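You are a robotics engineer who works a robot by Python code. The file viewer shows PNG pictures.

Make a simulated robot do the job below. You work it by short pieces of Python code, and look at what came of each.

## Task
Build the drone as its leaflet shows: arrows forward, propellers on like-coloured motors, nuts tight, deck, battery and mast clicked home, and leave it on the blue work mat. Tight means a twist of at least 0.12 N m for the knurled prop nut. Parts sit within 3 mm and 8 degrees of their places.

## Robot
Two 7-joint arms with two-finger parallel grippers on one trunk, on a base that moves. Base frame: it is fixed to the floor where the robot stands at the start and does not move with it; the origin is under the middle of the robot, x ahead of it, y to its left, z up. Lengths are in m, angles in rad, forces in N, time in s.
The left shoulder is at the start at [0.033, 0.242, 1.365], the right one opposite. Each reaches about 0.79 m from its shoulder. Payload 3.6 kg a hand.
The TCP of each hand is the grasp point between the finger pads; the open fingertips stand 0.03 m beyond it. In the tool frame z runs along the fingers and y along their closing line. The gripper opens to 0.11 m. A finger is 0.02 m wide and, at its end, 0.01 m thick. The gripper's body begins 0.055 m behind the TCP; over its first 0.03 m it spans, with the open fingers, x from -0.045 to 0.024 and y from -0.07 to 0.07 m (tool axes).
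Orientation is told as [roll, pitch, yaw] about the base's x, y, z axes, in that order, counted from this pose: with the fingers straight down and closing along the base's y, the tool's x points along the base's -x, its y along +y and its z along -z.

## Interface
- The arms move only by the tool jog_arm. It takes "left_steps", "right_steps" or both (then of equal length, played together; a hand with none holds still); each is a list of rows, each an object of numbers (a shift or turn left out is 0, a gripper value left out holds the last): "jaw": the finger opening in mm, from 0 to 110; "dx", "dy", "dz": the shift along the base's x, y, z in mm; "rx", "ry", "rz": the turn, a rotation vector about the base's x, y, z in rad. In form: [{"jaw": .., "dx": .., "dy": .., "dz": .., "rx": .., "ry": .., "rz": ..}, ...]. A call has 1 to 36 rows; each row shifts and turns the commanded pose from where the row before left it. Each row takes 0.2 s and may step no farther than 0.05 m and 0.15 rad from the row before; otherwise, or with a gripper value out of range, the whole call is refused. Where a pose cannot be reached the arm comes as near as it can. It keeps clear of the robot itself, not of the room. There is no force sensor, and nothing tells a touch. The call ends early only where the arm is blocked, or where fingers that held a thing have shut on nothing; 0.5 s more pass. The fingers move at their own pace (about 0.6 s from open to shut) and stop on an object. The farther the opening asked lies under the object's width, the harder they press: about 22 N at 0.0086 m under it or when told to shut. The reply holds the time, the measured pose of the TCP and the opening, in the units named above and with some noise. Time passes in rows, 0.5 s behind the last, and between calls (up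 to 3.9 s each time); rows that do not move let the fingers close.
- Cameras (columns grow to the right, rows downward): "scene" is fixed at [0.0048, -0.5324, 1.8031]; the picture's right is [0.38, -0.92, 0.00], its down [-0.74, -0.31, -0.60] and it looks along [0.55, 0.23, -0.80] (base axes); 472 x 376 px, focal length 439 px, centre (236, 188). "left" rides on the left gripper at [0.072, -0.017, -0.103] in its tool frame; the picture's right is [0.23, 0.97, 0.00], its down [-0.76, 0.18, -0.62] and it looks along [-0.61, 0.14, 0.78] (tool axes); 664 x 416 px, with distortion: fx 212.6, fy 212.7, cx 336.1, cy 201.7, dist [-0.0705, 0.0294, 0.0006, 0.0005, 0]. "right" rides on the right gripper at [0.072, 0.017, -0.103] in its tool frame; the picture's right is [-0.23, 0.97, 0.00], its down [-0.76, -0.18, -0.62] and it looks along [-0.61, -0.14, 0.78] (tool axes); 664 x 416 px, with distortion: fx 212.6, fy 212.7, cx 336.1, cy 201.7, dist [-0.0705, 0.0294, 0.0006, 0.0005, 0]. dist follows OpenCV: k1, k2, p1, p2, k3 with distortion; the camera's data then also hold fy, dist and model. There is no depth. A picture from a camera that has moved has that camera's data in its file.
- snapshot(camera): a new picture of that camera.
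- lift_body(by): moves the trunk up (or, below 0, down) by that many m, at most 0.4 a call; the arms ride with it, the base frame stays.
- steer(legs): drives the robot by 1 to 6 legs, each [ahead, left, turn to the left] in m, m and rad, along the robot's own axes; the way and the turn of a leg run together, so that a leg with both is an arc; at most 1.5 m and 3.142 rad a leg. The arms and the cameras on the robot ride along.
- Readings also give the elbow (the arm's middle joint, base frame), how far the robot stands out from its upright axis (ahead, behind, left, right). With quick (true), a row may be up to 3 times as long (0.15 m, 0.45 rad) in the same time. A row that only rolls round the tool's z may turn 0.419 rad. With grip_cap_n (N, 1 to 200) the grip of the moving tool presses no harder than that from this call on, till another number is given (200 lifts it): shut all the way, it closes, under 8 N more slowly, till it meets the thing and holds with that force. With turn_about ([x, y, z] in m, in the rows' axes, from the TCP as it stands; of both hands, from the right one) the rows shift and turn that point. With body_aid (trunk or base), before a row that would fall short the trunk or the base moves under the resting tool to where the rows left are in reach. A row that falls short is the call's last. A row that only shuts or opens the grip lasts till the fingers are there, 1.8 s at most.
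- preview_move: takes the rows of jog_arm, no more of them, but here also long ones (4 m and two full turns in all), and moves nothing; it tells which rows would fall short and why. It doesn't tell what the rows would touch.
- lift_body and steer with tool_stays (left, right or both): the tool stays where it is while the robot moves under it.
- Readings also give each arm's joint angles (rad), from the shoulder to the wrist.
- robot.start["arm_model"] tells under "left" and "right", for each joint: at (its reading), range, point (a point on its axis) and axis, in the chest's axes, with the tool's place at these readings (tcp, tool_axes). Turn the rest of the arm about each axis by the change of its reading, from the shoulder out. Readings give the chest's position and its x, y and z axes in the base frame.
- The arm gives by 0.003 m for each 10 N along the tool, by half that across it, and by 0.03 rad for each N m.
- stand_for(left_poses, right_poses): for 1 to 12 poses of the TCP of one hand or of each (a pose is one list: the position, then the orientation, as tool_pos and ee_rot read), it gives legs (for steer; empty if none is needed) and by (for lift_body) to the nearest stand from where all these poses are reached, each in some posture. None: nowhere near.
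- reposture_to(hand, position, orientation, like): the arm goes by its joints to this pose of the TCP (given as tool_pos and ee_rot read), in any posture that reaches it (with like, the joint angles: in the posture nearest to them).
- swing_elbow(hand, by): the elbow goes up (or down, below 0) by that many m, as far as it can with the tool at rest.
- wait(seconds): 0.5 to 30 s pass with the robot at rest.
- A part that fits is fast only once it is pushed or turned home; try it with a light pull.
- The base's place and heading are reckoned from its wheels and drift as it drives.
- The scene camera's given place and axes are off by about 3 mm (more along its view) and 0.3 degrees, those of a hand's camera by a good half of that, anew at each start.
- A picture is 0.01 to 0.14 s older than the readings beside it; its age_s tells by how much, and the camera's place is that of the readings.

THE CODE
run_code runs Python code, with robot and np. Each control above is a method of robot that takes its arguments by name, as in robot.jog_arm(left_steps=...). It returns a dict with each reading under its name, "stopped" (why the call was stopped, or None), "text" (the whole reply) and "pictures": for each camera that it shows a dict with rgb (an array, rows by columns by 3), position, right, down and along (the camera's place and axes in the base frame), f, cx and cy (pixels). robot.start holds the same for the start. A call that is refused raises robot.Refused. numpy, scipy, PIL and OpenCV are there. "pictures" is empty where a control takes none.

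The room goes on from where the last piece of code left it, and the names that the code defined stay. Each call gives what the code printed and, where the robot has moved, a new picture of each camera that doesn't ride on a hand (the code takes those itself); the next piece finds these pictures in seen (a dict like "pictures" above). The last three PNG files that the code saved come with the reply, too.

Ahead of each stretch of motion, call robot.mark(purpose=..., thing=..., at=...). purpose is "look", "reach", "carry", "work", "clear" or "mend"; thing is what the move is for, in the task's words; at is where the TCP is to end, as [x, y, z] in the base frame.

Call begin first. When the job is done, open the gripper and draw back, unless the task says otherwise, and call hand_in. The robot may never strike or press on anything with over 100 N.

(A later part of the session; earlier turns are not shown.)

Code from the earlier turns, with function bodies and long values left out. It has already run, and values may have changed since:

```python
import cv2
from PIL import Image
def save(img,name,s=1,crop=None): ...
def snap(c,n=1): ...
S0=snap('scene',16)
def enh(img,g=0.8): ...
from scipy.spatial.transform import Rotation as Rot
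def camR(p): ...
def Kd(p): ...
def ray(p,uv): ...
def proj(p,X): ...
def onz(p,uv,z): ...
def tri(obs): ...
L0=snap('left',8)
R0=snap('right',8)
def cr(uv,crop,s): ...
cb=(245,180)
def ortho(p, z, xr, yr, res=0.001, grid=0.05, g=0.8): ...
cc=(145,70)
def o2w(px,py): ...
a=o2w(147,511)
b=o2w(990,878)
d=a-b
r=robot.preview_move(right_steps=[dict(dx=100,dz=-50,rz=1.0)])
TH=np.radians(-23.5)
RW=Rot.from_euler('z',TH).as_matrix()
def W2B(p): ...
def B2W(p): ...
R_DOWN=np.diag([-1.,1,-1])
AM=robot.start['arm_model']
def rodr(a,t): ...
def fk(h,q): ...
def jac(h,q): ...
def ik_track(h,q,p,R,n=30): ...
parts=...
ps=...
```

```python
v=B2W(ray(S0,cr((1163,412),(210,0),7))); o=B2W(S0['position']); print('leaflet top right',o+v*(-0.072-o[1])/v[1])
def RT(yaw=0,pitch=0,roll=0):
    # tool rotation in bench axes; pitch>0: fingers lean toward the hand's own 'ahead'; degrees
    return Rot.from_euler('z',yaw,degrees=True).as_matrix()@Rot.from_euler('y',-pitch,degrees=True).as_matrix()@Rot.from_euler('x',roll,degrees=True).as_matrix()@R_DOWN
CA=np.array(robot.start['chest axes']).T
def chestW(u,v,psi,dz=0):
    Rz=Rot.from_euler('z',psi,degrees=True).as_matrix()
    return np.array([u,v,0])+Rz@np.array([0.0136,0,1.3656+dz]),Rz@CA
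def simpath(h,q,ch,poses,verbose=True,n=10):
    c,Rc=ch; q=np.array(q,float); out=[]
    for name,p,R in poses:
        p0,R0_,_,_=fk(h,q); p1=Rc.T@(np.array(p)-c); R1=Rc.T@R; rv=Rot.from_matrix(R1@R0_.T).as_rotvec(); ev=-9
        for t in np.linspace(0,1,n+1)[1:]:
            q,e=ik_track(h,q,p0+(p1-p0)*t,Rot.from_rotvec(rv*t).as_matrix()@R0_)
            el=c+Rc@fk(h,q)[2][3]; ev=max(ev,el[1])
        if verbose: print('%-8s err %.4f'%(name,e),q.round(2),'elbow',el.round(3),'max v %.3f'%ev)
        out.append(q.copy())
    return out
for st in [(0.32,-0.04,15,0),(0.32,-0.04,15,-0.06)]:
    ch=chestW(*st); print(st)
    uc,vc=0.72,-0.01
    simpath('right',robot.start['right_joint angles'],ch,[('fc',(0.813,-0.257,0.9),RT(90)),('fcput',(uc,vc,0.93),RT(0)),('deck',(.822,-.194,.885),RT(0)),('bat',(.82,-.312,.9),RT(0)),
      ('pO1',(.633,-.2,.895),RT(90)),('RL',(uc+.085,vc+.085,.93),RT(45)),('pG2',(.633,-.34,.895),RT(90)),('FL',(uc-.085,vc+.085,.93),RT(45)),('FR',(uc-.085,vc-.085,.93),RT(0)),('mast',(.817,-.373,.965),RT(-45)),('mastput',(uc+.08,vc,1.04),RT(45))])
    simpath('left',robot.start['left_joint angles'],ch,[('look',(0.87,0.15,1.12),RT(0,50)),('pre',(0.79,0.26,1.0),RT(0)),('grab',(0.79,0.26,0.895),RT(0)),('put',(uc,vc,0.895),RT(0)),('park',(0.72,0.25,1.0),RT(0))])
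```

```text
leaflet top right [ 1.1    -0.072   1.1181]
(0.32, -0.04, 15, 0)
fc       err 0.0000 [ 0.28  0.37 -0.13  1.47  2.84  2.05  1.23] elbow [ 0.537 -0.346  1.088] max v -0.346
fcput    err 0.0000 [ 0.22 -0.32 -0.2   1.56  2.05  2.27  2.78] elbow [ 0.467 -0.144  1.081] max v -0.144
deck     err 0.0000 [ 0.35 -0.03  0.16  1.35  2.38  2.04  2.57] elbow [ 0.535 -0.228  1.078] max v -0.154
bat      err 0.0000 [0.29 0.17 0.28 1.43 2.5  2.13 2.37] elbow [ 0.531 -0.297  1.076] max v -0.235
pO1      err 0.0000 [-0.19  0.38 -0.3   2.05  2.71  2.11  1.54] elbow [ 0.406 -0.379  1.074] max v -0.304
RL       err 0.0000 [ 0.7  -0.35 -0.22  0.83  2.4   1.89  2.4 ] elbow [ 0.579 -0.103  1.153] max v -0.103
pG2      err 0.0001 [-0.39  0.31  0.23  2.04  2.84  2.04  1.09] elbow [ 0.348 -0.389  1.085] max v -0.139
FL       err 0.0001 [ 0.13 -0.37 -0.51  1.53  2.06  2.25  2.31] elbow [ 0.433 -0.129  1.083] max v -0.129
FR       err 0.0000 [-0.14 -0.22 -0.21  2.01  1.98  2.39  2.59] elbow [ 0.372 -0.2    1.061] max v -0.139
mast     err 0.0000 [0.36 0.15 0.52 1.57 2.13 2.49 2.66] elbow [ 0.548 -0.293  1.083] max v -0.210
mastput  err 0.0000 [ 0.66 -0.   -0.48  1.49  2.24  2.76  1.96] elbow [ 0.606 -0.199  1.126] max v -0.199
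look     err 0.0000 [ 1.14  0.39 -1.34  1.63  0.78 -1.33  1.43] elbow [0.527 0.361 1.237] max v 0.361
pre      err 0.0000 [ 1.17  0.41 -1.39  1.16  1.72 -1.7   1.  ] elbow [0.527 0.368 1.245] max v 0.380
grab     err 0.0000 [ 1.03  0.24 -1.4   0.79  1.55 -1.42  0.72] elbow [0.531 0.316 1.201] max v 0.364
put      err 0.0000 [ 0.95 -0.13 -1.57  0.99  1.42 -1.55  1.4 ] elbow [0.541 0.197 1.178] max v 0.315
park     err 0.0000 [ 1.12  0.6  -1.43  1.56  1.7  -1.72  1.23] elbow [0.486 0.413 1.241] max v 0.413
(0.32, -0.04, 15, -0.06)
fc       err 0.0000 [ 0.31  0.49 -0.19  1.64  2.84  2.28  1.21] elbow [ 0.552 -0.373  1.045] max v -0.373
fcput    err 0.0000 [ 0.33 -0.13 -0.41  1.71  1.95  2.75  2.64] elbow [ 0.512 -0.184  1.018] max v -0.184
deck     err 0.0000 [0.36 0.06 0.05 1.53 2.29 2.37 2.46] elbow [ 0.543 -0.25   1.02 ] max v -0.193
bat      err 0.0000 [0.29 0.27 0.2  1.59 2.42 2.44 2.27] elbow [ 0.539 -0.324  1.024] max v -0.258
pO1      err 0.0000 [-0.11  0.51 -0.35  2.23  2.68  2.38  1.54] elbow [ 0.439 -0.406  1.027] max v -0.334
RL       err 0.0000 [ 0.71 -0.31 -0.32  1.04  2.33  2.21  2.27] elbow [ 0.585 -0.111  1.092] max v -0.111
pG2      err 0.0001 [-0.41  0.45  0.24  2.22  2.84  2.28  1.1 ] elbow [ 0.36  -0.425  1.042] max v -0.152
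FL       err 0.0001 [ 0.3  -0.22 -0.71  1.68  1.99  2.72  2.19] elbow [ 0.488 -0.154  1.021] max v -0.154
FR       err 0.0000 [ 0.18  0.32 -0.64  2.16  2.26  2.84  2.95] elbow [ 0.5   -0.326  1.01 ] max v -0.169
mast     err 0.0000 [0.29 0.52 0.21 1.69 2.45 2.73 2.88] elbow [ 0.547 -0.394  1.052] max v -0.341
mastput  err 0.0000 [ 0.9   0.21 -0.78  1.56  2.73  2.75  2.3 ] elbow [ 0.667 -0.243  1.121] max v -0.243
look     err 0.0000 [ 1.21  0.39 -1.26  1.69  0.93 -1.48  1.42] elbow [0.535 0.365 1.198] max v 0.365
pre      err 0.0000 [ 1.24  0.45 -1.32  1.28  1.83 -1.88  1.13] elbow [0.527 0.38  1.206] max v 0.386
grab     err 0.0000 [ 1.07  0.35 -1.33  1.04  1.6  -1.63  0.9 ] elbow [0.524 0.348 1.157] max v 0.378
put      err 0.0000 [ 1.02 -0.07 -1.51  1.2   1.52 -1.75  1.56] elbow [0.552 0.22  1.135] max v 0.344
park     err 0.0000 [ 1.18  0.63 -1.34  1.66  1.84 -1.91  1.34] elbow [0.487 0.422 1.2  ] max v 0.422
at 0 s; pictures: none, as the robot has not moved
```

```python
tgt=W2B([0.32,-0.04,0])[:2]; th=np.radians(-8.5)
V=np.array([[np.sin(th)/th,-(1-np.cos(th))/th],[(1-np.cos(th))/th,np.sin(th)/th]])
al=np.linalg.solve(V,tgt); print(tgt,al)
lp=np.r_[tgt,0]+Rot.from_euler('z',th).apply(robot.start['left_tool_pos'])
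robot.mark(purpose='reach',thing='drone frame',at=[float(x) for x in lp])
ST=robot.steer(legs=[[float(al[0]),float(al[1]),float(th)]])
print(ST['text']); print(ST['pictures'].keys())
L1=snap('left',6); R1=snap('right',6)
save(L1['rgb'],'a.png',2); save(R1['rgb'],'b.png',2)
```

```text
[ 0.2775 -0.1643] [ 0.2892 -0.1434]
time_s: 3.7
left_tool_pos: [0.6104, -0.2601, 1.1442]
left_ee_rot: [0.0, 0.001, -0.153]
left_width: 0.1101
left_joint angles: [1.412, 0.101, -1.473, 1.773, 2.1, -2.077, 2.358]
left_elbow: [0.6515, 0.0268, 1.3067]
right_tool_pos: [0.4672, -0.5292, 1.0865]
right_ee_rot: [0.0, 0.0, -0.153]
right_width: 0.1101
right_joint angles: [-0.134, 0.833, 0.096, 2.496, 2.845, 2.861, 2.522]
right_elbow: [0.2291, -0.6402, 1.156]
trunk travel left (down, up): [-0.479, 0.284]
robot x, y, heading: [0.2763, -0.1646, -0.151]
stands out: [0.414, 0.326, 0.308, 0.552]
chest position: [0.2882, -0.1658, 1.3634]
chest axes: [[0.9876, -0.1532, -0.0347], [0.1533, 0.9882, -0.0002], [0.0343, -0.0052, 0.9994]]
dict_keys([])
at 4 s; pictures: scene, a.png, b.png
```

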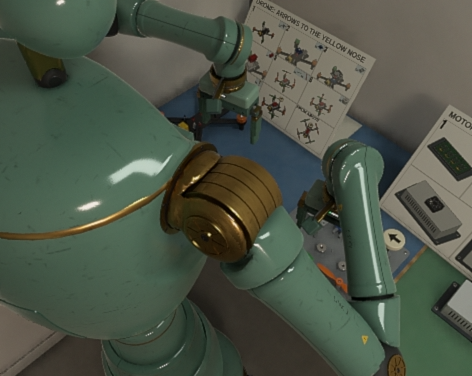

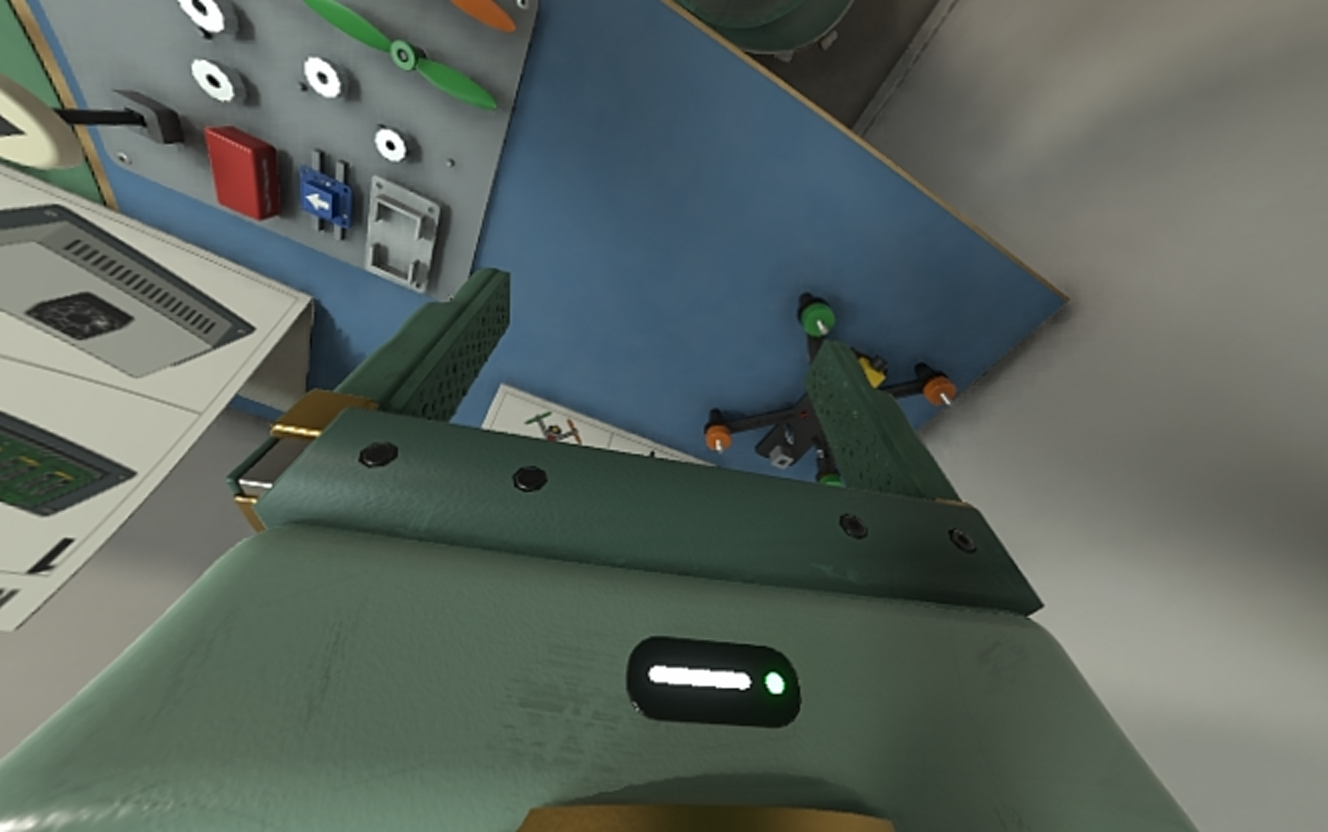

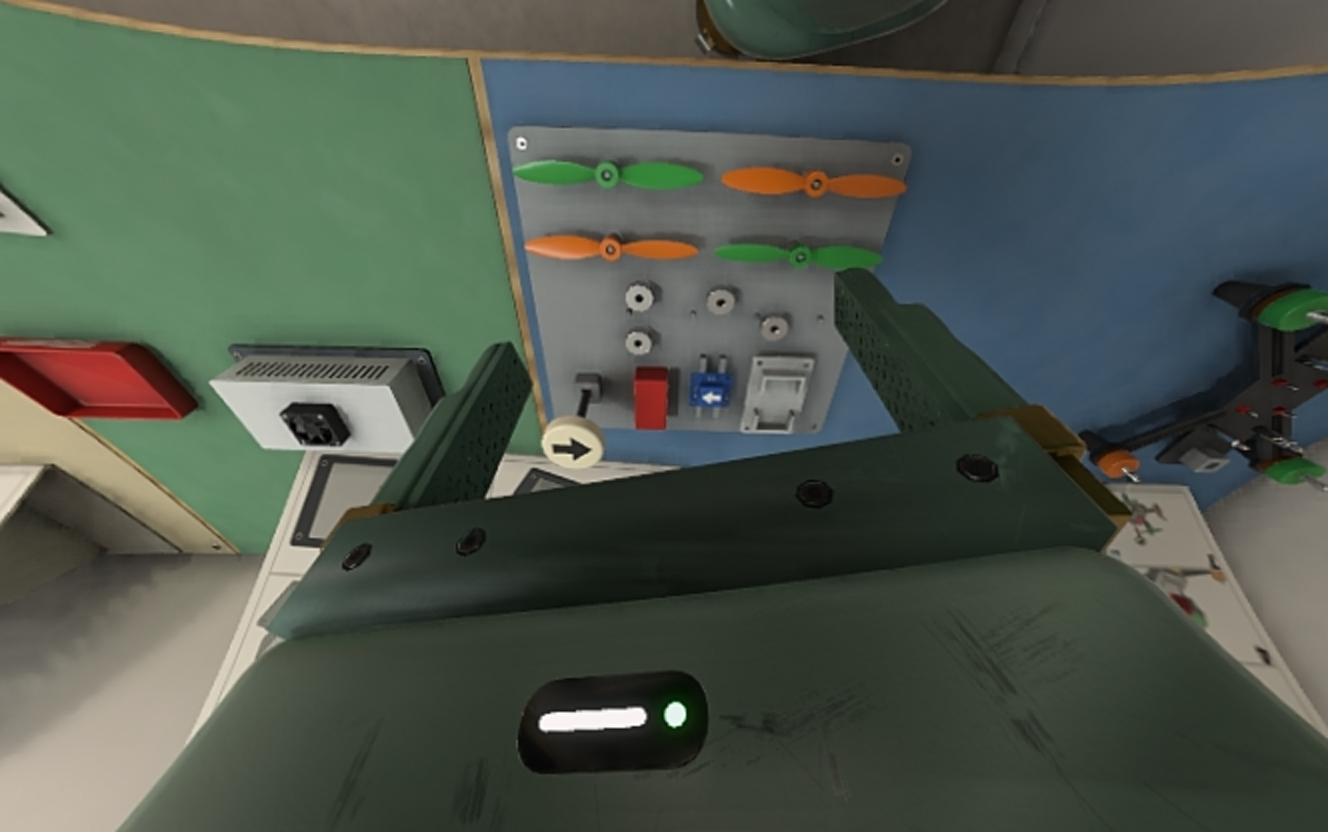

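```python
def toW(p):
    q=dict(p)
    for k in ['position','right','down','along']: q[k]=B2W(p[k])
    return q
def pose(h,st=None):
    st=st or ST
    p=B2W(st[h+'_tool_pos']); R=RW.T@Rot.from_euler('xyz',st[h+'_ee_rot']).as_matrix()@R_DOWN
    return p,R
V={}
def look(name,h,n=6):
    p=toW(snap(h,n)); p['hand']=h
    if h!='scene': p['tcp'],p['Rt']=pose(h); p['width']=ST[h+'_width']; p['q']=np.array(ST[h+'_joint angles'])
    V[name]=p; return p
look('L1','left'); look('R1','right'); V['S0']=toW(S0)
for n,p,h in [('L0',L0,'left'),('R0',R0,'right')]:
    V[n]=toW(p); V[n]['hand']=h; V[n]['tcp'],V[n]['Rt']=pose(h,robot.start)
for n in ['L0','L1','R0','R1']:
    p=V[n]; print(n,p['Rt'].T@(p['position']-p['tcp']),Rot.from_matrix(p['Rt'].T@camR(p)).as_rotvec())
def zoom(p,crop,s,name=None,g=0.8,pts=None,lines=None,tick=10):
    if isinstance(p,str): p=V[p]
    x0,y0,x1,y1=[int(c) for c in crop]; x0=max(x0,0); y0=max(y0,0)
    im=cv2.resize(np.asarray(p['rgb'],np.float32)[y0:y1,x0:x1],None,fx=s,fy=s,interpolation=cv2.INTER_CUBIC)
    im=np.ascontiguousarray(enh(im,g).astype(np.uint8))
    T=lambda uv:(np.array(uv,float)-[x0,y0]+0.5)*s-0.5
    if tick:
        for x in range(-(-x0//tick)*tick,x1,tick):
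            c=int(T([x,0])[0]); cv2.line(im,(c,0),(c,8),(255,255,0),1); cv2.putText(im,str(x),(c-12,20),0,0.4,(255,255,0),1)
        for y in range(-(-y0//tick)*tick,y1,tick):
            c=int(T([0,y])[1]); cv2.line(im,(0,c),(8,c),(255,255,0),1); cv2.putText(im,str(y),(10,c+4),0,0.4,(255,255,0),1)
    if pts is not None:
        for uv in T(proj(p,np.array(pts).reshape(-1,3))):
            if np.abs(uv).max()<1e4: cv2.drawMarker(im,tuple(int(round(a)) for a in uv),(255,0,255),cv2.MARKER_CROSS,9,1)
    if lines is not None:
        for l in lines:
            cv2.polylines(im,[np.round(T(proj(p,np.array(l)))*16).astype(np.int32)],False,(0,255,255),1,cv2.LINE_AA,4)
    if name: Image.fromarray(im).save(name)
    return im
zoom('R1',(260,130,430,240),8,'a.png'); zoom('L1',(50,10,240,155),7,'b.png'); zoom('R1',(530,130,664,260),8,'c.png',0.6)
for n,a,b in [('pG1',(403,54),(800,256)),('nutA',(390,144),(774,328)),('nutB',(321,77),(721,301)),('nutD',(212,80),(638,343)),('screw',(523,3),(897,160))]:
    X,e=tri([(V['L1'],cr(a,(0,0),2)),(V['R1'],cr(b,(0,0),2))]); print(n,X,e)
```

```text
L0 [ 0.0731 -0.0179 -0.1027] [-0.57   -0.4504  1.2872]
L1 [ 0.0727 -0.0179 -0.1035] [-0.5692 -0.4509  1.2885]
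R0 [ 0.0731  0.0153 -0.1045] [-0.4808 -0.6025  1.7248]
R1 [ 0.0714  0.0185 -0.1016] [-0.4794 -0.6017  1.7248]
pG1 [ 0.6717 -0.2016  0.8771] [ 0.3219 -0.4124 -0.1234  0.5364]
nutA [ 0.7365 -0.2085  0.8688] [ 0.2319 -0.3183 -0.0976  0.4065]
nutB [ 0.7141 -0.2559  0.8693] [ 0.5336 -0.7133 -0.2236  0.9579]
nutD [ 0.7548 -0.3238  0.8683] [ 0.2358 -0.3343 -0.1144  0.4744]
screw [ 0.6082 -0.1404  0.8568] [ 0.6144 -0.7264 -0.1968  0.9095]
at 4 s; pictures: a.png, b.png, c.png
```

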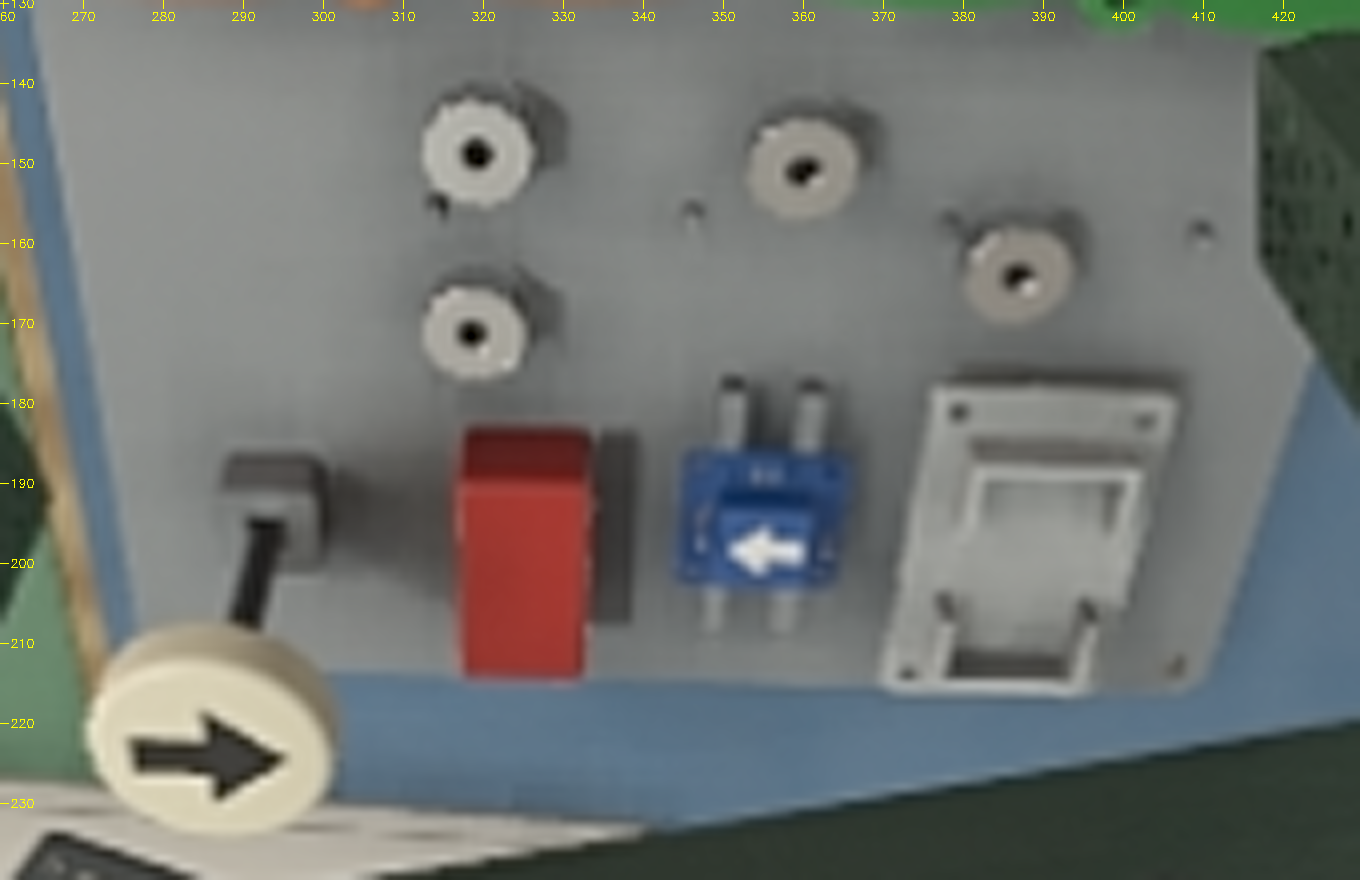

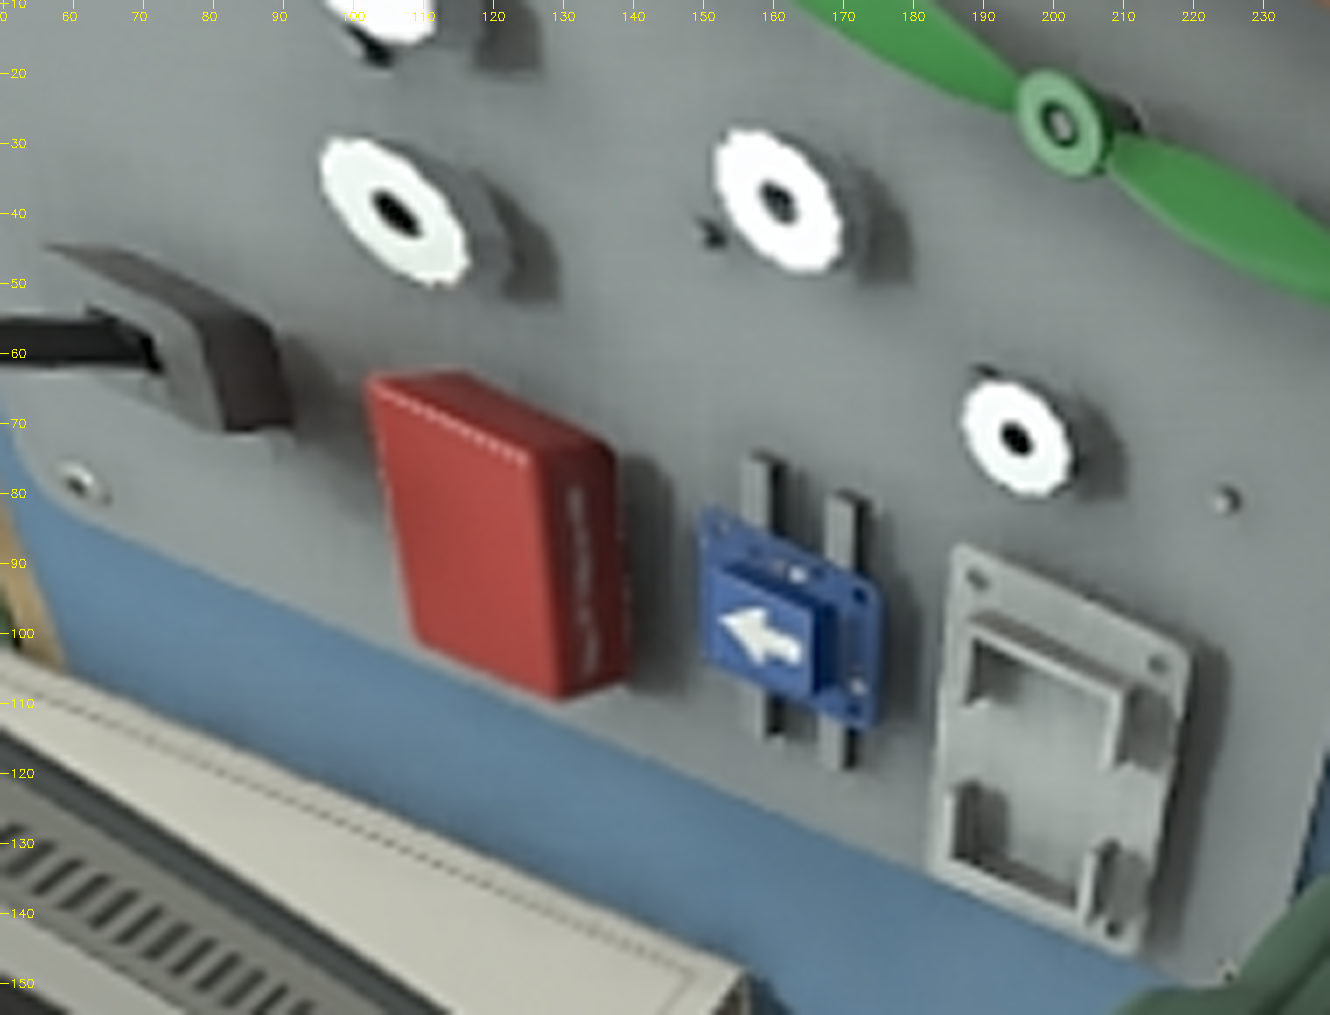

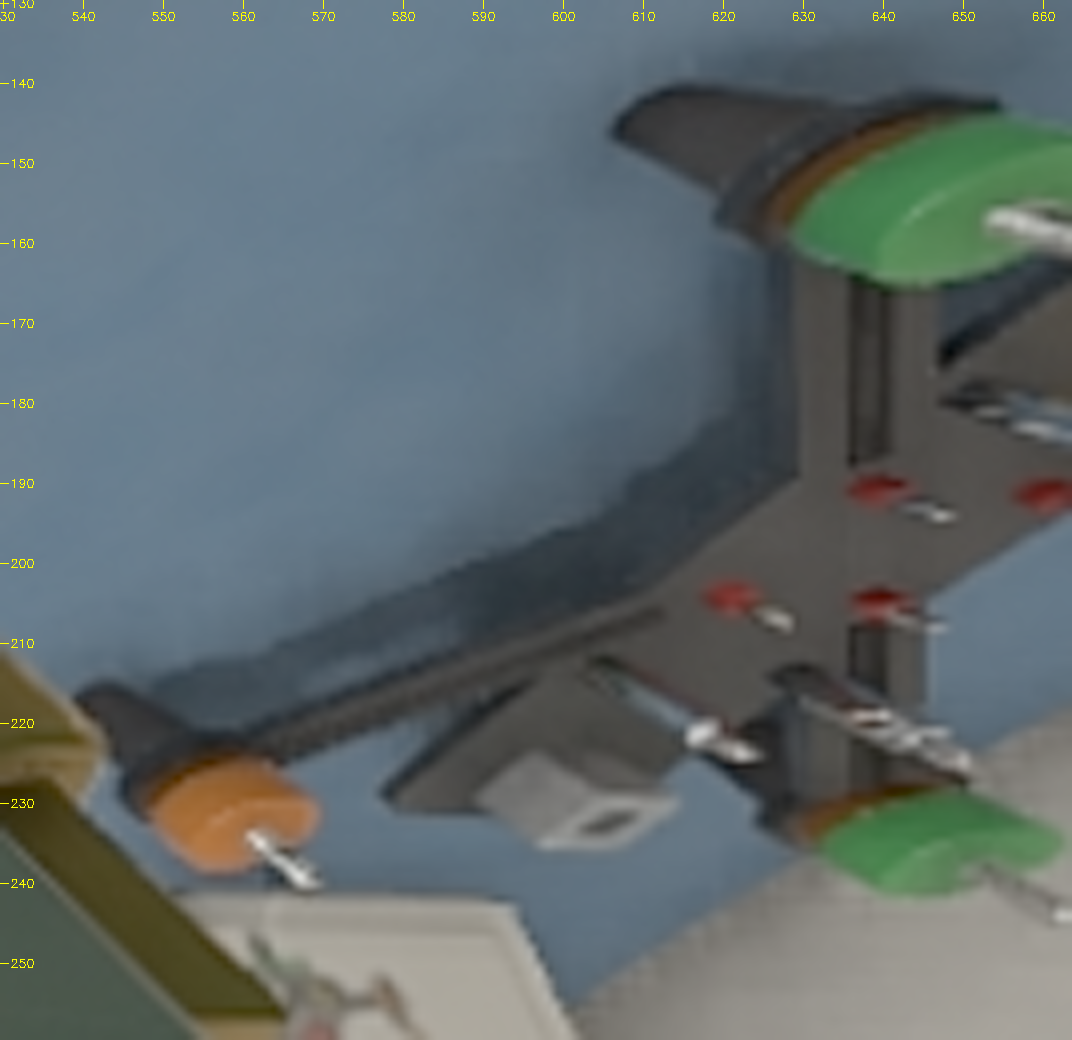

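```python
def chest(st=None):
    st=st or ST
    R=np.array(st['chest axes']).T; u,s,vt=np.linalg.svd(R)
    return B2W(st['chest position']),RW.T@(u@vt)
CH=chest(); print(CH)
def selfmotion(h,q,ch,sgn,n=60,step=0.05):
    c,Rc=ch; p,R,_,_=fk(h,q); out=[]; prev=None; rg=np.array(AM[h]['range'])
    for i in range(n):
        J=jac(h,q)[0]; nv=np.linalg.svd(J)[2][-1]
        if prev is None:
            nv*=np.sign(fk(h,q+0.01*nv)[2][3][2]-fk(h,q)[2][3][2])*sgn
        else: nv*=np.sign(nv@prev)
        prev=nv; q=q+step*nv
        if (q<rg[:,0]).any() or (q>rg[:,1]).any(): break
        q,e=ik_track(h,q,p,R); out.append((q.copy(),c+Rc@fk(h,q)[2][3]))
    return out
PL=np.array([0.925,0.16,1.105]); RL_=RT(0,40)
q1=simpath('left',ST['left_joint angles'],CH,[('look',PL,RL_)])[0]
sm=selfmotion('left',q1,CH,-1)
for i,(q,el) in enumerate(sm):
    if i%4==0: print(i,q.round(2),el.round(3))
for n,a,b in [('oRL tip',(719,450),(568.5,239.8)),('sock',(781,460),(605.5,232.3))]:
    print(n,tri([(V['L1'],cr(a,(0,0),2)),(V['R1'],b)]))
print('table corner',onz(V['L1'],cr((1067,298),(0,0),2),0.852),'leaflet',onz(V['L1'],cr((502,385),(0,0),2),0.853))
```

```text
(array([ 0.3304, -0.0371,  1.3634]), array([[ 0.9668, -0.2535,  0.0335],
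       [ 0.2533,  0.9673,  0.0089],
       [-0.0347, -0.0002,  0.9994]]))
look     err 0.0000 [ 1.19  0.21 -1.25  1.2   1.01 -1.27  1.1 ] elbow [0.557 0.313 1.247] max v 0.317
0 [ 1.17  0.21 -1.21  1.2   1.   -1.29  1.09] [0.556 0.311 1.242]
4 [ 1.1   0.17 -1.07  1.2   0.93 -1.35  1.03] [0.551 0.3   1.224]
8 [ 1.03  0.13 -0.92  1.2   0.86 -1.41  0.96] [0.546 0.286 1.207]
12 [ 0.96  0.07 -0.79  1.2   0.78 -1.45  0.89] [0.542 0.27  1.192]
16 [ 0.91  0.01 -0.65  1.2   0.69 -1.49  0.81] [0.537 0.251 1.18 ]
20 [ 0.86 -0.06 -0.52  1.2   0.61 -1.51  0.73] [0.534 0.231 1.171]
24 [ 0.82 -0.14 -0.39  1.2   0.51 -1.53  0.64] [0.531 0.209 1.165]
28 [ 0.79 -0.22 -0.27  1.2   0.41 -1.53  0.55] [0.528 0.187 1.162]
32 [ 0.78 -0.3  -0.15  1.2   0.32 -1.52  0.45] [0.527 0.166 1.163]
36 [ 0.77 -0.38 -0.03  1.2   0.22 -1.5   0.36] [0.526 0.145 1.167]
oRL tip (array([0.8599, 0.1639, 0.9227]), array([-0.0182,  0.026 ,  0.0069, -0.028 ]))
sock (array([0.8542, 0.2466, 0.9056]), array([ 0.008 , -0.0111, -0.0026,  0.0114]))
table corner [0.5645 0.4106 0.852 ] leaflet [ 0.9436 -0.0718  0.853 ]
at 4 s; pictures: none, as the robot has not moved
```

```python
ql=sm[14][0]
simpath('left',ql,CH,[('pre',(0.78,0.25,1.0),RT(0)),('grab',(0.78,0.25,0.895),RT(0)),('put',(.71,-.015,0.895),RT(0)),('park',(0.70,0.22,1.0),RT(0))])
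q0=np.array(ST['left_joint angles'])
for t in np.linspace(0,1,6):
    p,R,pts,_=fk('left',q0+(ql-q0)*t); print((CH[0]+CH[1]@p).round(3),(CH[0]+CH[1]@pts[3]).round(3))
def mark(purpose,thing,pW): robot.mark(purpose=purpose,thing=thing,at=[round(float(x),4) for x in W2B(pW)])
def eul(R): return [float(x) for x in Rot.from_matrix(RW@R@R_DOWN.T).as_euler('xyz')]
CMD={'left':pose('left'),'right':pose('right')}
LOG=[]
def rep(h):
    p,R=pose(h); pc,Rc=CMD[h]
    print(h,'t=%.1f'%ST['time_s'],'stop',ST['stopped'],'p',p,'err mm',((p-pc)*1000).round(1),'rot err mrad',(Rot.from_matrix(R@Rc.T).as_rotvec()*1000).round(1),'w',ST[h+'_width'])
    print('   q',ST[h+'_joint angles'],'elbow',B2W(ST[h+'_elbow']).round(3),'chest z',ST['chest position'][2])
mark('look','leaflet',PL)
ST=robot.reposture_to(hand='left',position=[float(x) for x in W2B(PL)],orientation=eul(RL_),like=[float(x) for x in ql])
CMD['left']=(PL.copy(),RL_.copy()); rep('left'); rep('right')
look('L2','left',10); look('R2','right')
save(enh(V['L2']['rgb'])[::-1,::-1],'a.png',3,(100,150,560,416))
```

```text
pre      err 0.0000 [ 0.77  0.17 -0.56  1.23  1.31 -2.26  1.02] elbow [0.497 0.296 1.149] max v 0.296
grab     err 0.0000 [ 0.75  0.13 -0.66  0.89  1.04 -1.75  0.69] elbow [0.498 0.279 1.143] max v 0.295
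put      err 0.0000 [ 0.56 -0.25 -0.88  1.04  0.86 -1.9   1.23] elbow [0.472 0.147 1.115] max v 0.270
park     err 0.0000 [ 0.48  0.14 -0.42  1.67  1.46 -2.68  1.36] elbow [0.432 0.271 1.093] max v 0.271
[0.664 0.005 1.143] [0.585 0.282 1.306]
[ 0.729 -0.01   1.156] [0.581 0.278 1.28 ]
[0.795 0.    1.165] [0.574 0.274 1.256]
[0.854 0.036 1.162] [0.564 0.269 1.232]
[0.9   0.092 1.143] [0.553 0.265 1.208]
[0.925 0.16  1.105] [0.539 0.261 1.185]
left t=5.8 stop None p [0.9247 0.1601 1.1055] err mm [-0.3  0.1  0.5] rot err mrad [ 0.8  1.1 -3.2] w 0.1101
   q [0.916, 0.031, -0.693, 1.203, 0.723, -1.475, 0.829] elbow [0.538 0.256 1.186] chest z 1.3638
right t=5.8 stop None p [ 0.6399 -0.2993  1.0862] err mm [ 0.4 -0.2 -0.3] rot err mrad [0. 0. 0.] w 0.1101
   q [-0.136, 0.831, 0.096, 2.494, 2.843, 2.859, 2.522] elbow [ 0.462 -0.492  1.156] chest z 1.3638
at 6 s; pictures: scene, a.png
```

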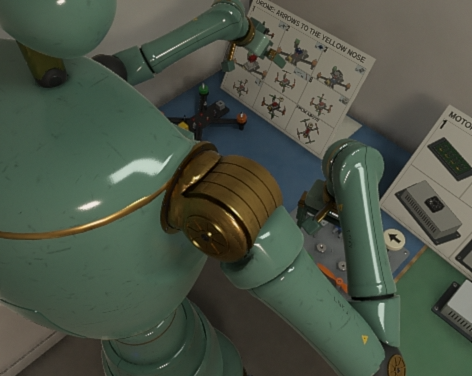

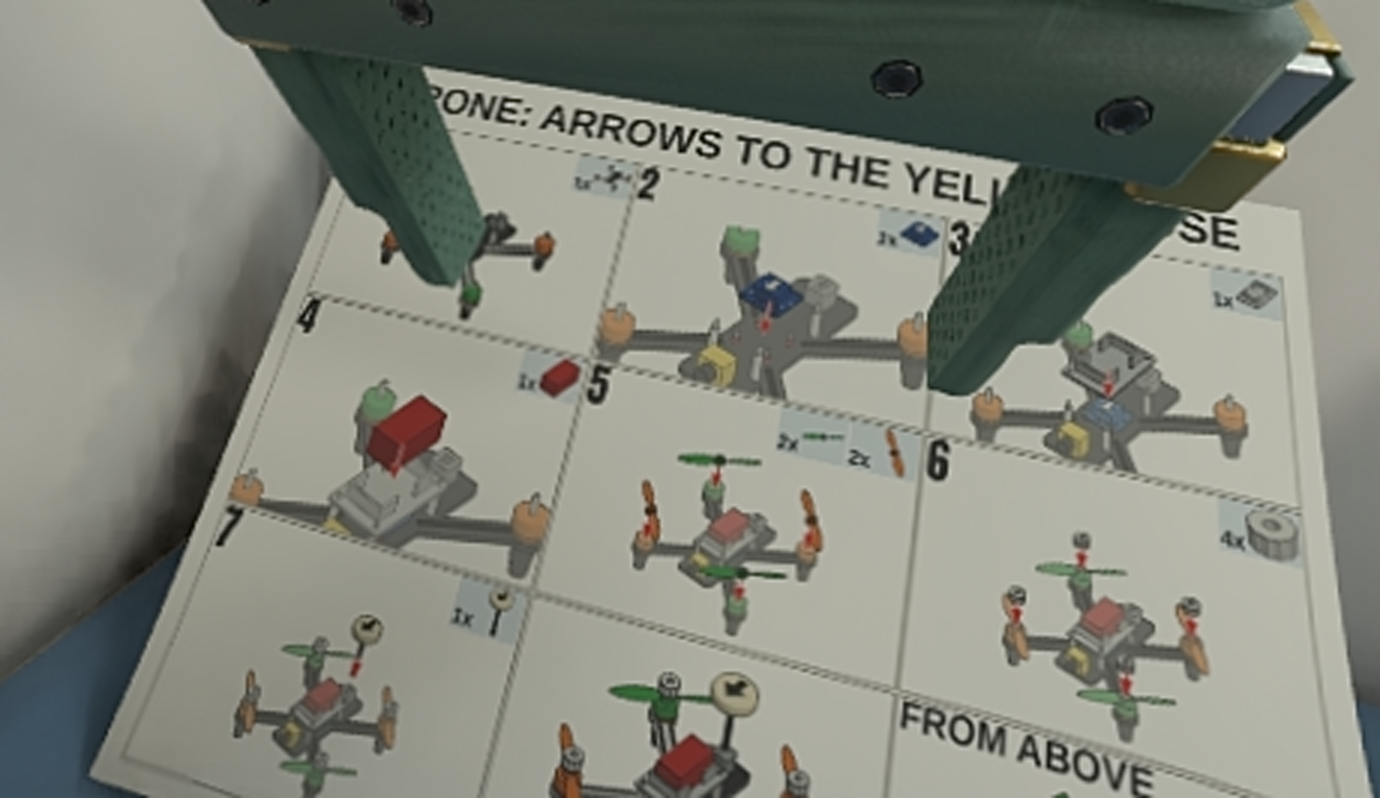

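```python
def planeview(p,o,ex,ey,w,h,res,g=0.8):
    if isinstance(p,str): p=V[p]
    A,B=np.meshgrid(np.arange(0,w,res),np.arange(0,h,res))
    Wp=np.array(o)+A.reshape(-1,1)*np.array(ex)+B.reshape(-1,1)*np.array(ey)
    uv=proj(p,Wp).reshape(A.shape+(2,)).astype(np.float32)
    return enh(cv2.remap(np.asarray(p['rgb'],np.float32),uv[...,0],uv[...,1],cv2.INTER_LANCZOS4),g)
ey=np.array([0.944-1.089,0,0.853-1.121]); ey/=np.linalg.norm(ey)
im=planeview('L2',(1.089,0.36,1.121),(0,-1,0),ey,0.44,0.31,0.0003)*1.35
save(im,'a.png')
im=planeview('L2',(1.089,0.36,1.121),(0,-1,0),ey,0.44,0.31,0.0002)*1.35
save(im,'b.png',1,(750,150,2200,1100)); save(im,'c.png',1,(0,600,1500,1550))
```

```text
at 6 s; pictures: a.png, b.png, c.png
```

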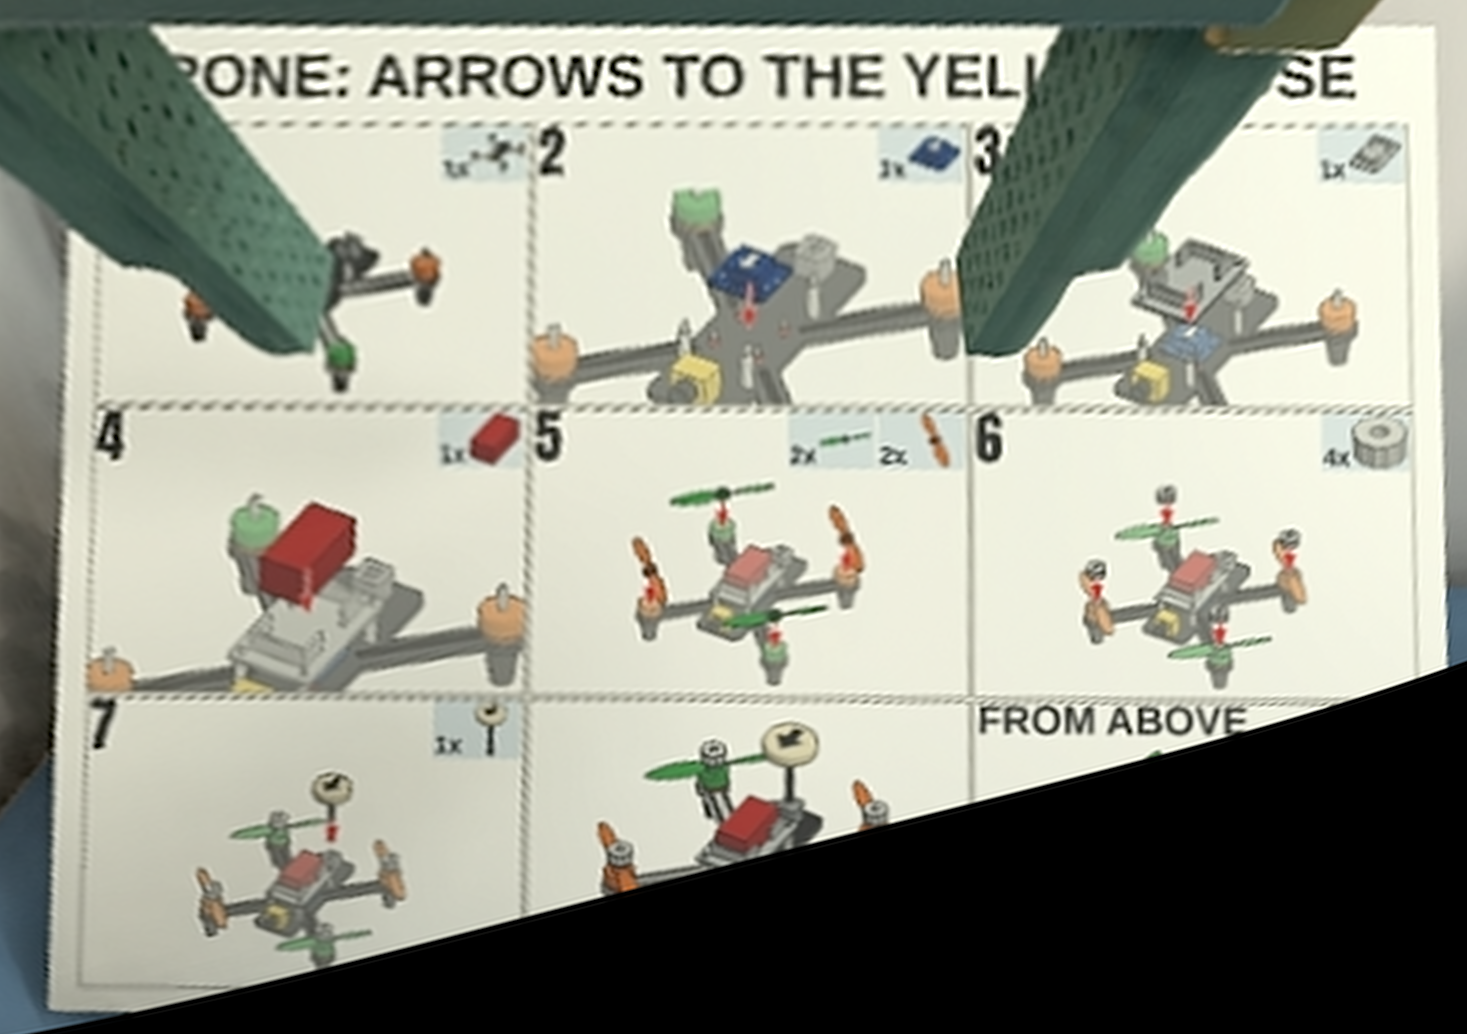

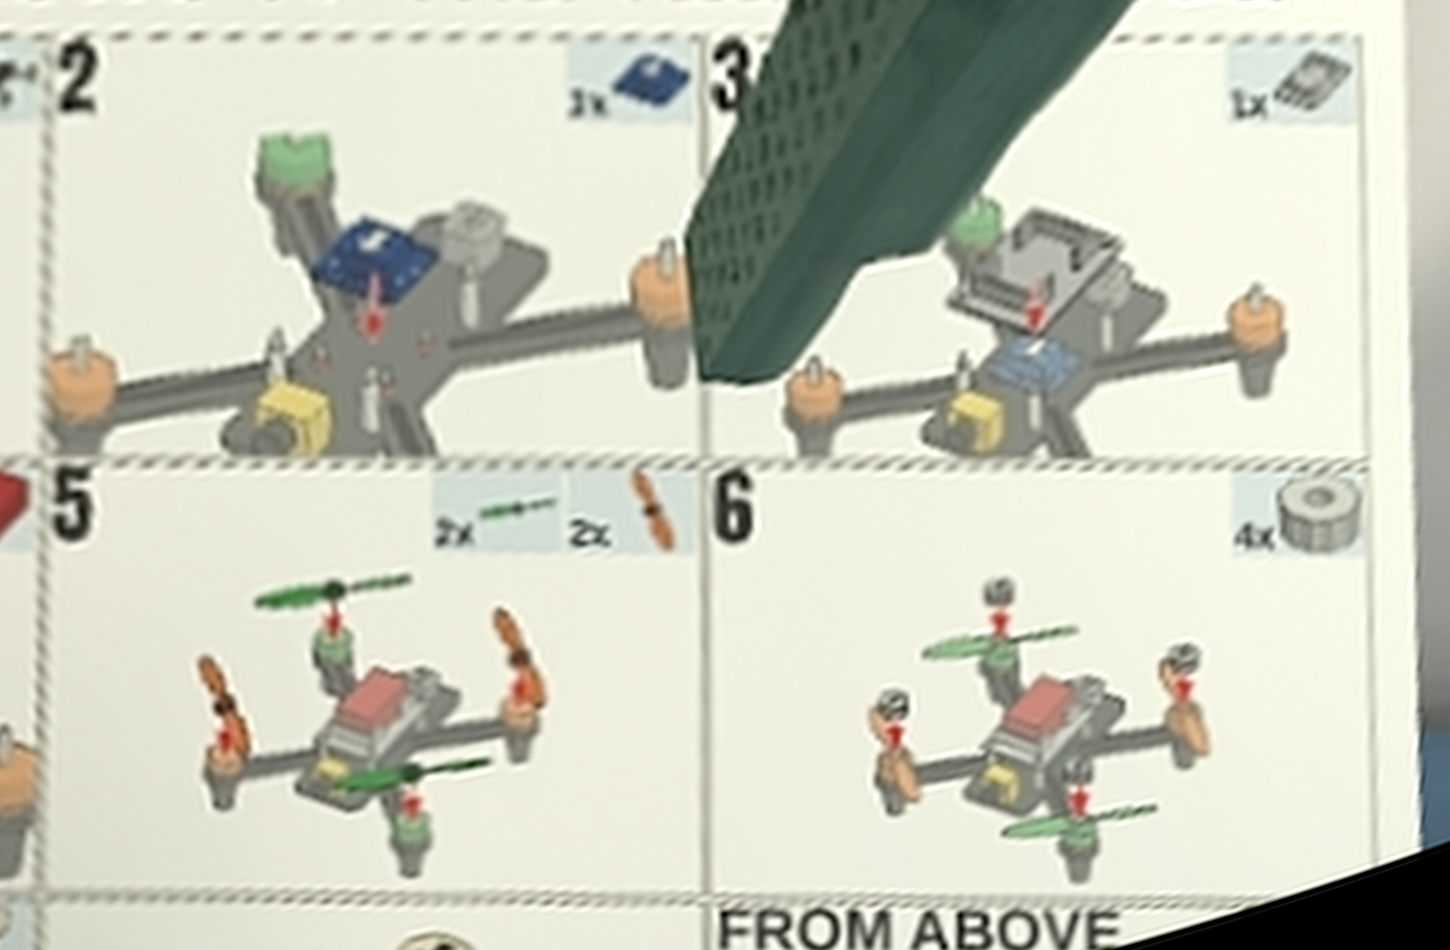

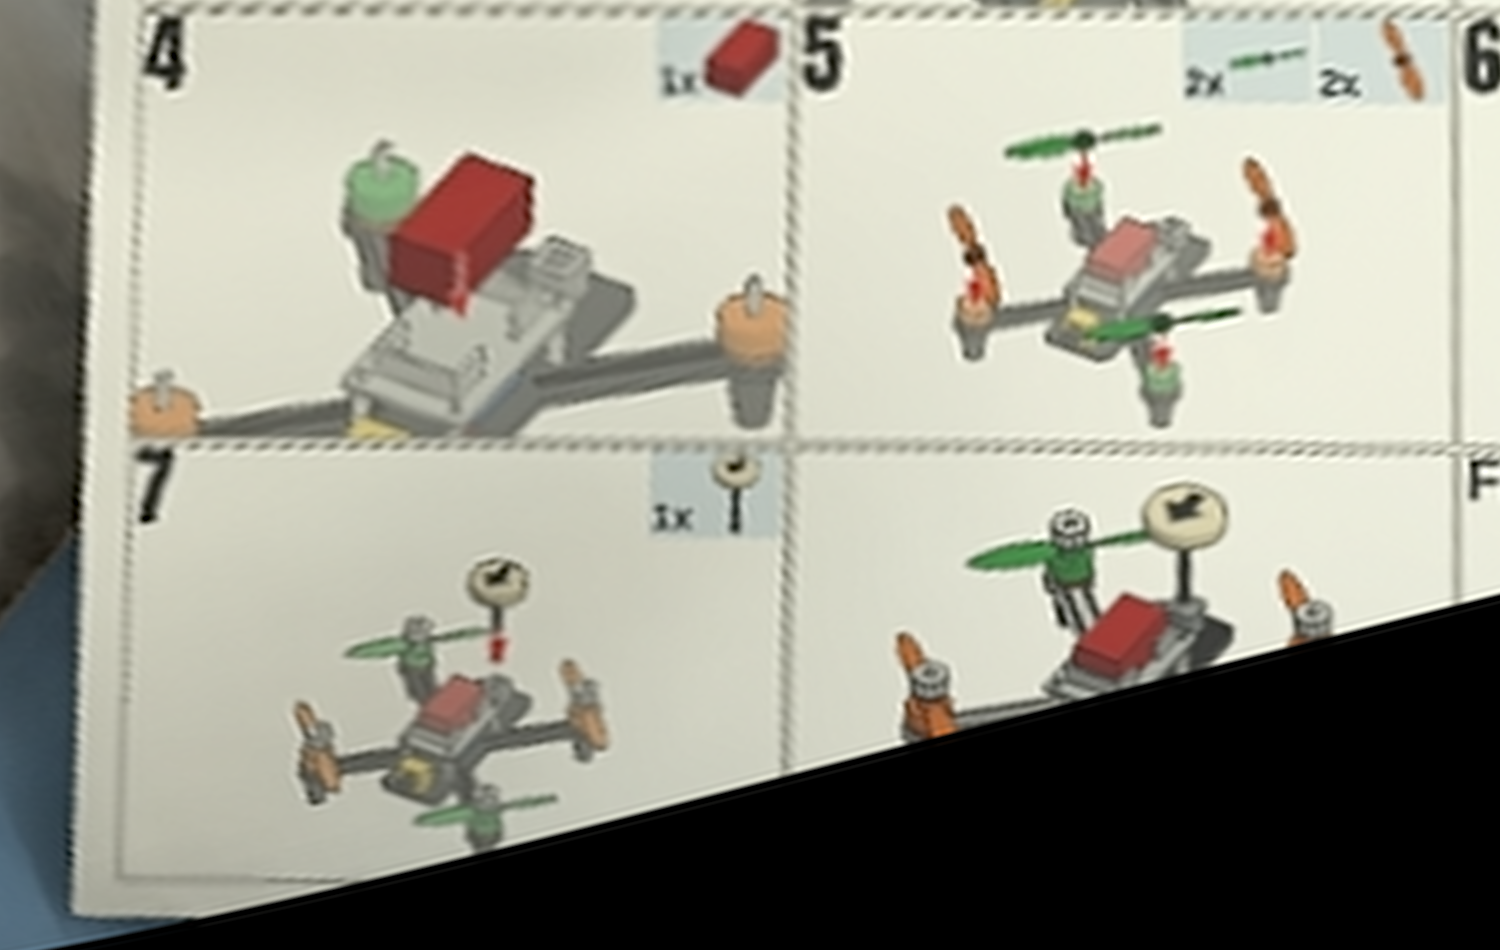

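```python
from scipy.spatial.transform import Slerp
def dense(start,wps,blend=0.03):
    # waypoints (p,R or None,jaw or None); corners rounded
    P=[np.array(start[0],float)];Rs=[start[1]];J=[start[2]]
    for w in wps:
        P.append(np.array(w[0],float)); Rs.append(w[1] if len(w)>1 and w[1] is not None else Rs[-1]); J.append(w[2] if len(w)>2 and w[2] is not None else J[-1])
    n=len(P)-1; m=100
    t=np.linspace(0,n,n*m+1); P=np.array(P)
    X=np.c_[[np.interp(t,np.arange(n+1),P[:,k]) for k in range(3)]].T
    L=np.linalg.norm(np.diff(P,axis=0),axis=1)
    for i in range(1,n):
        if min(L[i-1],L[i])<1e-5: continue
        b=min(blend,0.45*L[i-1],0.45*L[i]); i0=int(round((i-b/L[i-1])*m)); i1=int(round((i+b/L[i])*m))
        if i0>=i*m or i1<=i*m: continue
        s=np.r_[np.linspace(0,.5,i*m-i0+1)[:-1],np.linspace(.5,1,i1-i*m+1)][:,None]
        X[i0:i1+1]=(1-s)**2*X[i0]+2*s*(1-s)*P[i]+s**2*X[i1]
    Q=Slerp(np.arange(n+1),Rot.from_matrix(np.array(Rs)))
    return t,X,Q,np.interp(t,np.arange(n+1),J)
JAW={'left':110.,'right':110.}
def plan(h,wps,vmax=0.042,wmax=0.135,v0=0.3,v1=0.22,blend=0.03,n=None):
    t,X,Q,J=dense((CMD[h][0],CMD[h][1],JAW[h]),wps,blend)
    q=Q(t); da=(q[1:]*q[:-1].inv()).magnitude()
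    s=np.r_[0,np.cumsum(np.maximum(np.maximum(np.linalg.norm(np.diff(X,axis=0),axis=1)/vmax,da/wmax),1e-7))]
    def prof(N):
        k=np.arange(N); return np.minimum(1,np.minimum(v0+0.35*k,v1+0.3*k[::-1]))
    N=1
    while prof(N).sum()<s[-1]: N+=1
    if n: N=max(N,n)
    sp=np.cumsum(prof(N)); sp*=s[-1]/sp[-1]; tt=np.clip(np.interp(sp,s,t),0,t[-1])
    return [(np.array([np.interp(a,t,X[:,k]) for k in range(3)]),Q(a).as_matrix(),float(np.interp(a,t,J))) for a in tt]
def torows(h,seq):
    p,R=CMD[h]; j=JAW[h]; rows=[]
    for i,(p1,R1,j1) in enumerate(seq):
        d=W2B(p1-p)*1000; rv=W2B(Rot.from_matrix(R1@R.T).as_rotvec())
        row=dict(dx=float(d[0]),dy=float(d[1]),dz=float(d[2]),rx=float(rv[0]),ry=float(rv[1]),rz=float(rv[2]))
        if j1 is not None and abs(j1-j)>1e-6:
            rest=[s[2] for s in seq[i:] if s[2] is not None]
            k=0
            while k+1<len(rest) and abs(rest[k+1]-rest[k])>1e-6 and (rest[k+1]-rest[k])*(j1-j)>0: k+=1
            if abs(rest[k]-j1)<4: j1=rest[k]
            if (abs(j1-j)>=4 or j1==rest[k]) and (i==0 or (j1-j)*(j1-(seq[i-1][2] if seq[i-1][2] is not None else j))>0 or j1==rest[k]) and not (i>0 and seq[i-1][2] is not None and (seq[i][2]-seq[i-1][2])*(seq[i][2]-j)<0):
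                row['jaw']=float(j1); j=j1
        rows.append(row); p,R=p1,R1
    return rows,j
def run(seqs,**kw):
    global ST
    args={};js={}
    for h,seq in seqs.items(): args[h+'_steps'],js[h]=torows(h,seq)
    if not kw.get('nopreview'):
        pv=robot.preview_move(**args)
        if 'every row is in reach' not in pv['text']:
            print('PREVIEW:',pv['text']); raise RuntimeError('not in reach')
    kw.pop('nopreview',None); quiet=kw.pop('quiet',False)
    ST=robot.jog_arm(**args,**kw)
    for h,seq in seqs.items():
        CMD[h]=(seq[-1][0].copy(),seq[-1][1].copy()); JAW[h]=js[h]
    LOG.append(({k:v for k,v in ST.items() if k!='pictures'},{h:(CMD[h][0].copy(),CMD[h][1].copy()) for h in CMD}))
    if not quiet or ST['stopped']:
        for h in seqs: print(len(seqs[h]),'rows',end=' '); rep(h)
    if ST['stopped']: print(ST['text']); raise RuntimeError('stopped')
def go(h,wps,kw={},**k): run({h:plan(h,wps,**k)},**kw)
seq=plan('left',[((0.78,0.255,0.995),RT(0),84)])
for r_ in torows('left',seq)[0]: print({k:round(v,3) for k,v in r_.items()})
mark('reach','drone frame',(0.78,0.255,0.895))
run({'left':seq}); print(ST['pictures'].keys())
look('L3','left',10); look('R3','right')
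save(enh(V['L3']['rgb']),'a.png',2)
```

```text
{'dx': -5.177, 'dy': 7.891, 'dz': -5.989, 'rx': 0.015, 'ry': 0.035, 'rz': 0.0}
{'dx': -11.218, 'dy': 17.098, 'dz': -12.976, 'rx': 0.033, 'ry': 0.076, 'rz': 0.0, 'jaw': 105.517}
{'dx': -17.258, 'dy': 26.305, 'dz': -19.964, 'rx': 0.051, 'ry': 0.116, 'rz': 0.0, 'jaw': 100.799}
{'dx': -17.258, 'dy': 26.305, 'dz': -19.964, 'rx': 0.051, 'ry': 0.116, 'rz': 0.0, 'jaw': 96.08}
{'dx': -17.258, 'dy': 26.305, 'dz': -19.964, 'rx': 0.051, 'ry': 0.116, 'rz': 0.0, 'jaw': 91.361}
{'dx': -14.152, 'dy': 21.57, 'dz': -16.37, 'rx': 0.041, 'ry': 0.095, 'rz': 0.0, 'jaw': 84.0}
{'dx': -8.974, 'dy': 13.678, 'dz': -10.381, 'rx': 0.026, 'ry': 0.06, 'rz': 0.0}
{'dx': -3.797, 'dy': 5.787, 'dz': -4.392, 'rx': 0.011, 'ry': 0.026, 'rz': 0.0}
8 rows left t=8.1 stop None p [0.7808 0.2547 0.9935] err mm [ 0.8 -0.3 -1.5] rot err mrad [ 0.   2.  -3.8] w 0.0835
   q [0.742, 0.157, -0.515, 1.225, 1.26, -2.253, 0.979] elbow [0.494 0.291 1.145] chest z 1.3667
dict_keys([])
at 8 s; pictures: scene, a.png
```

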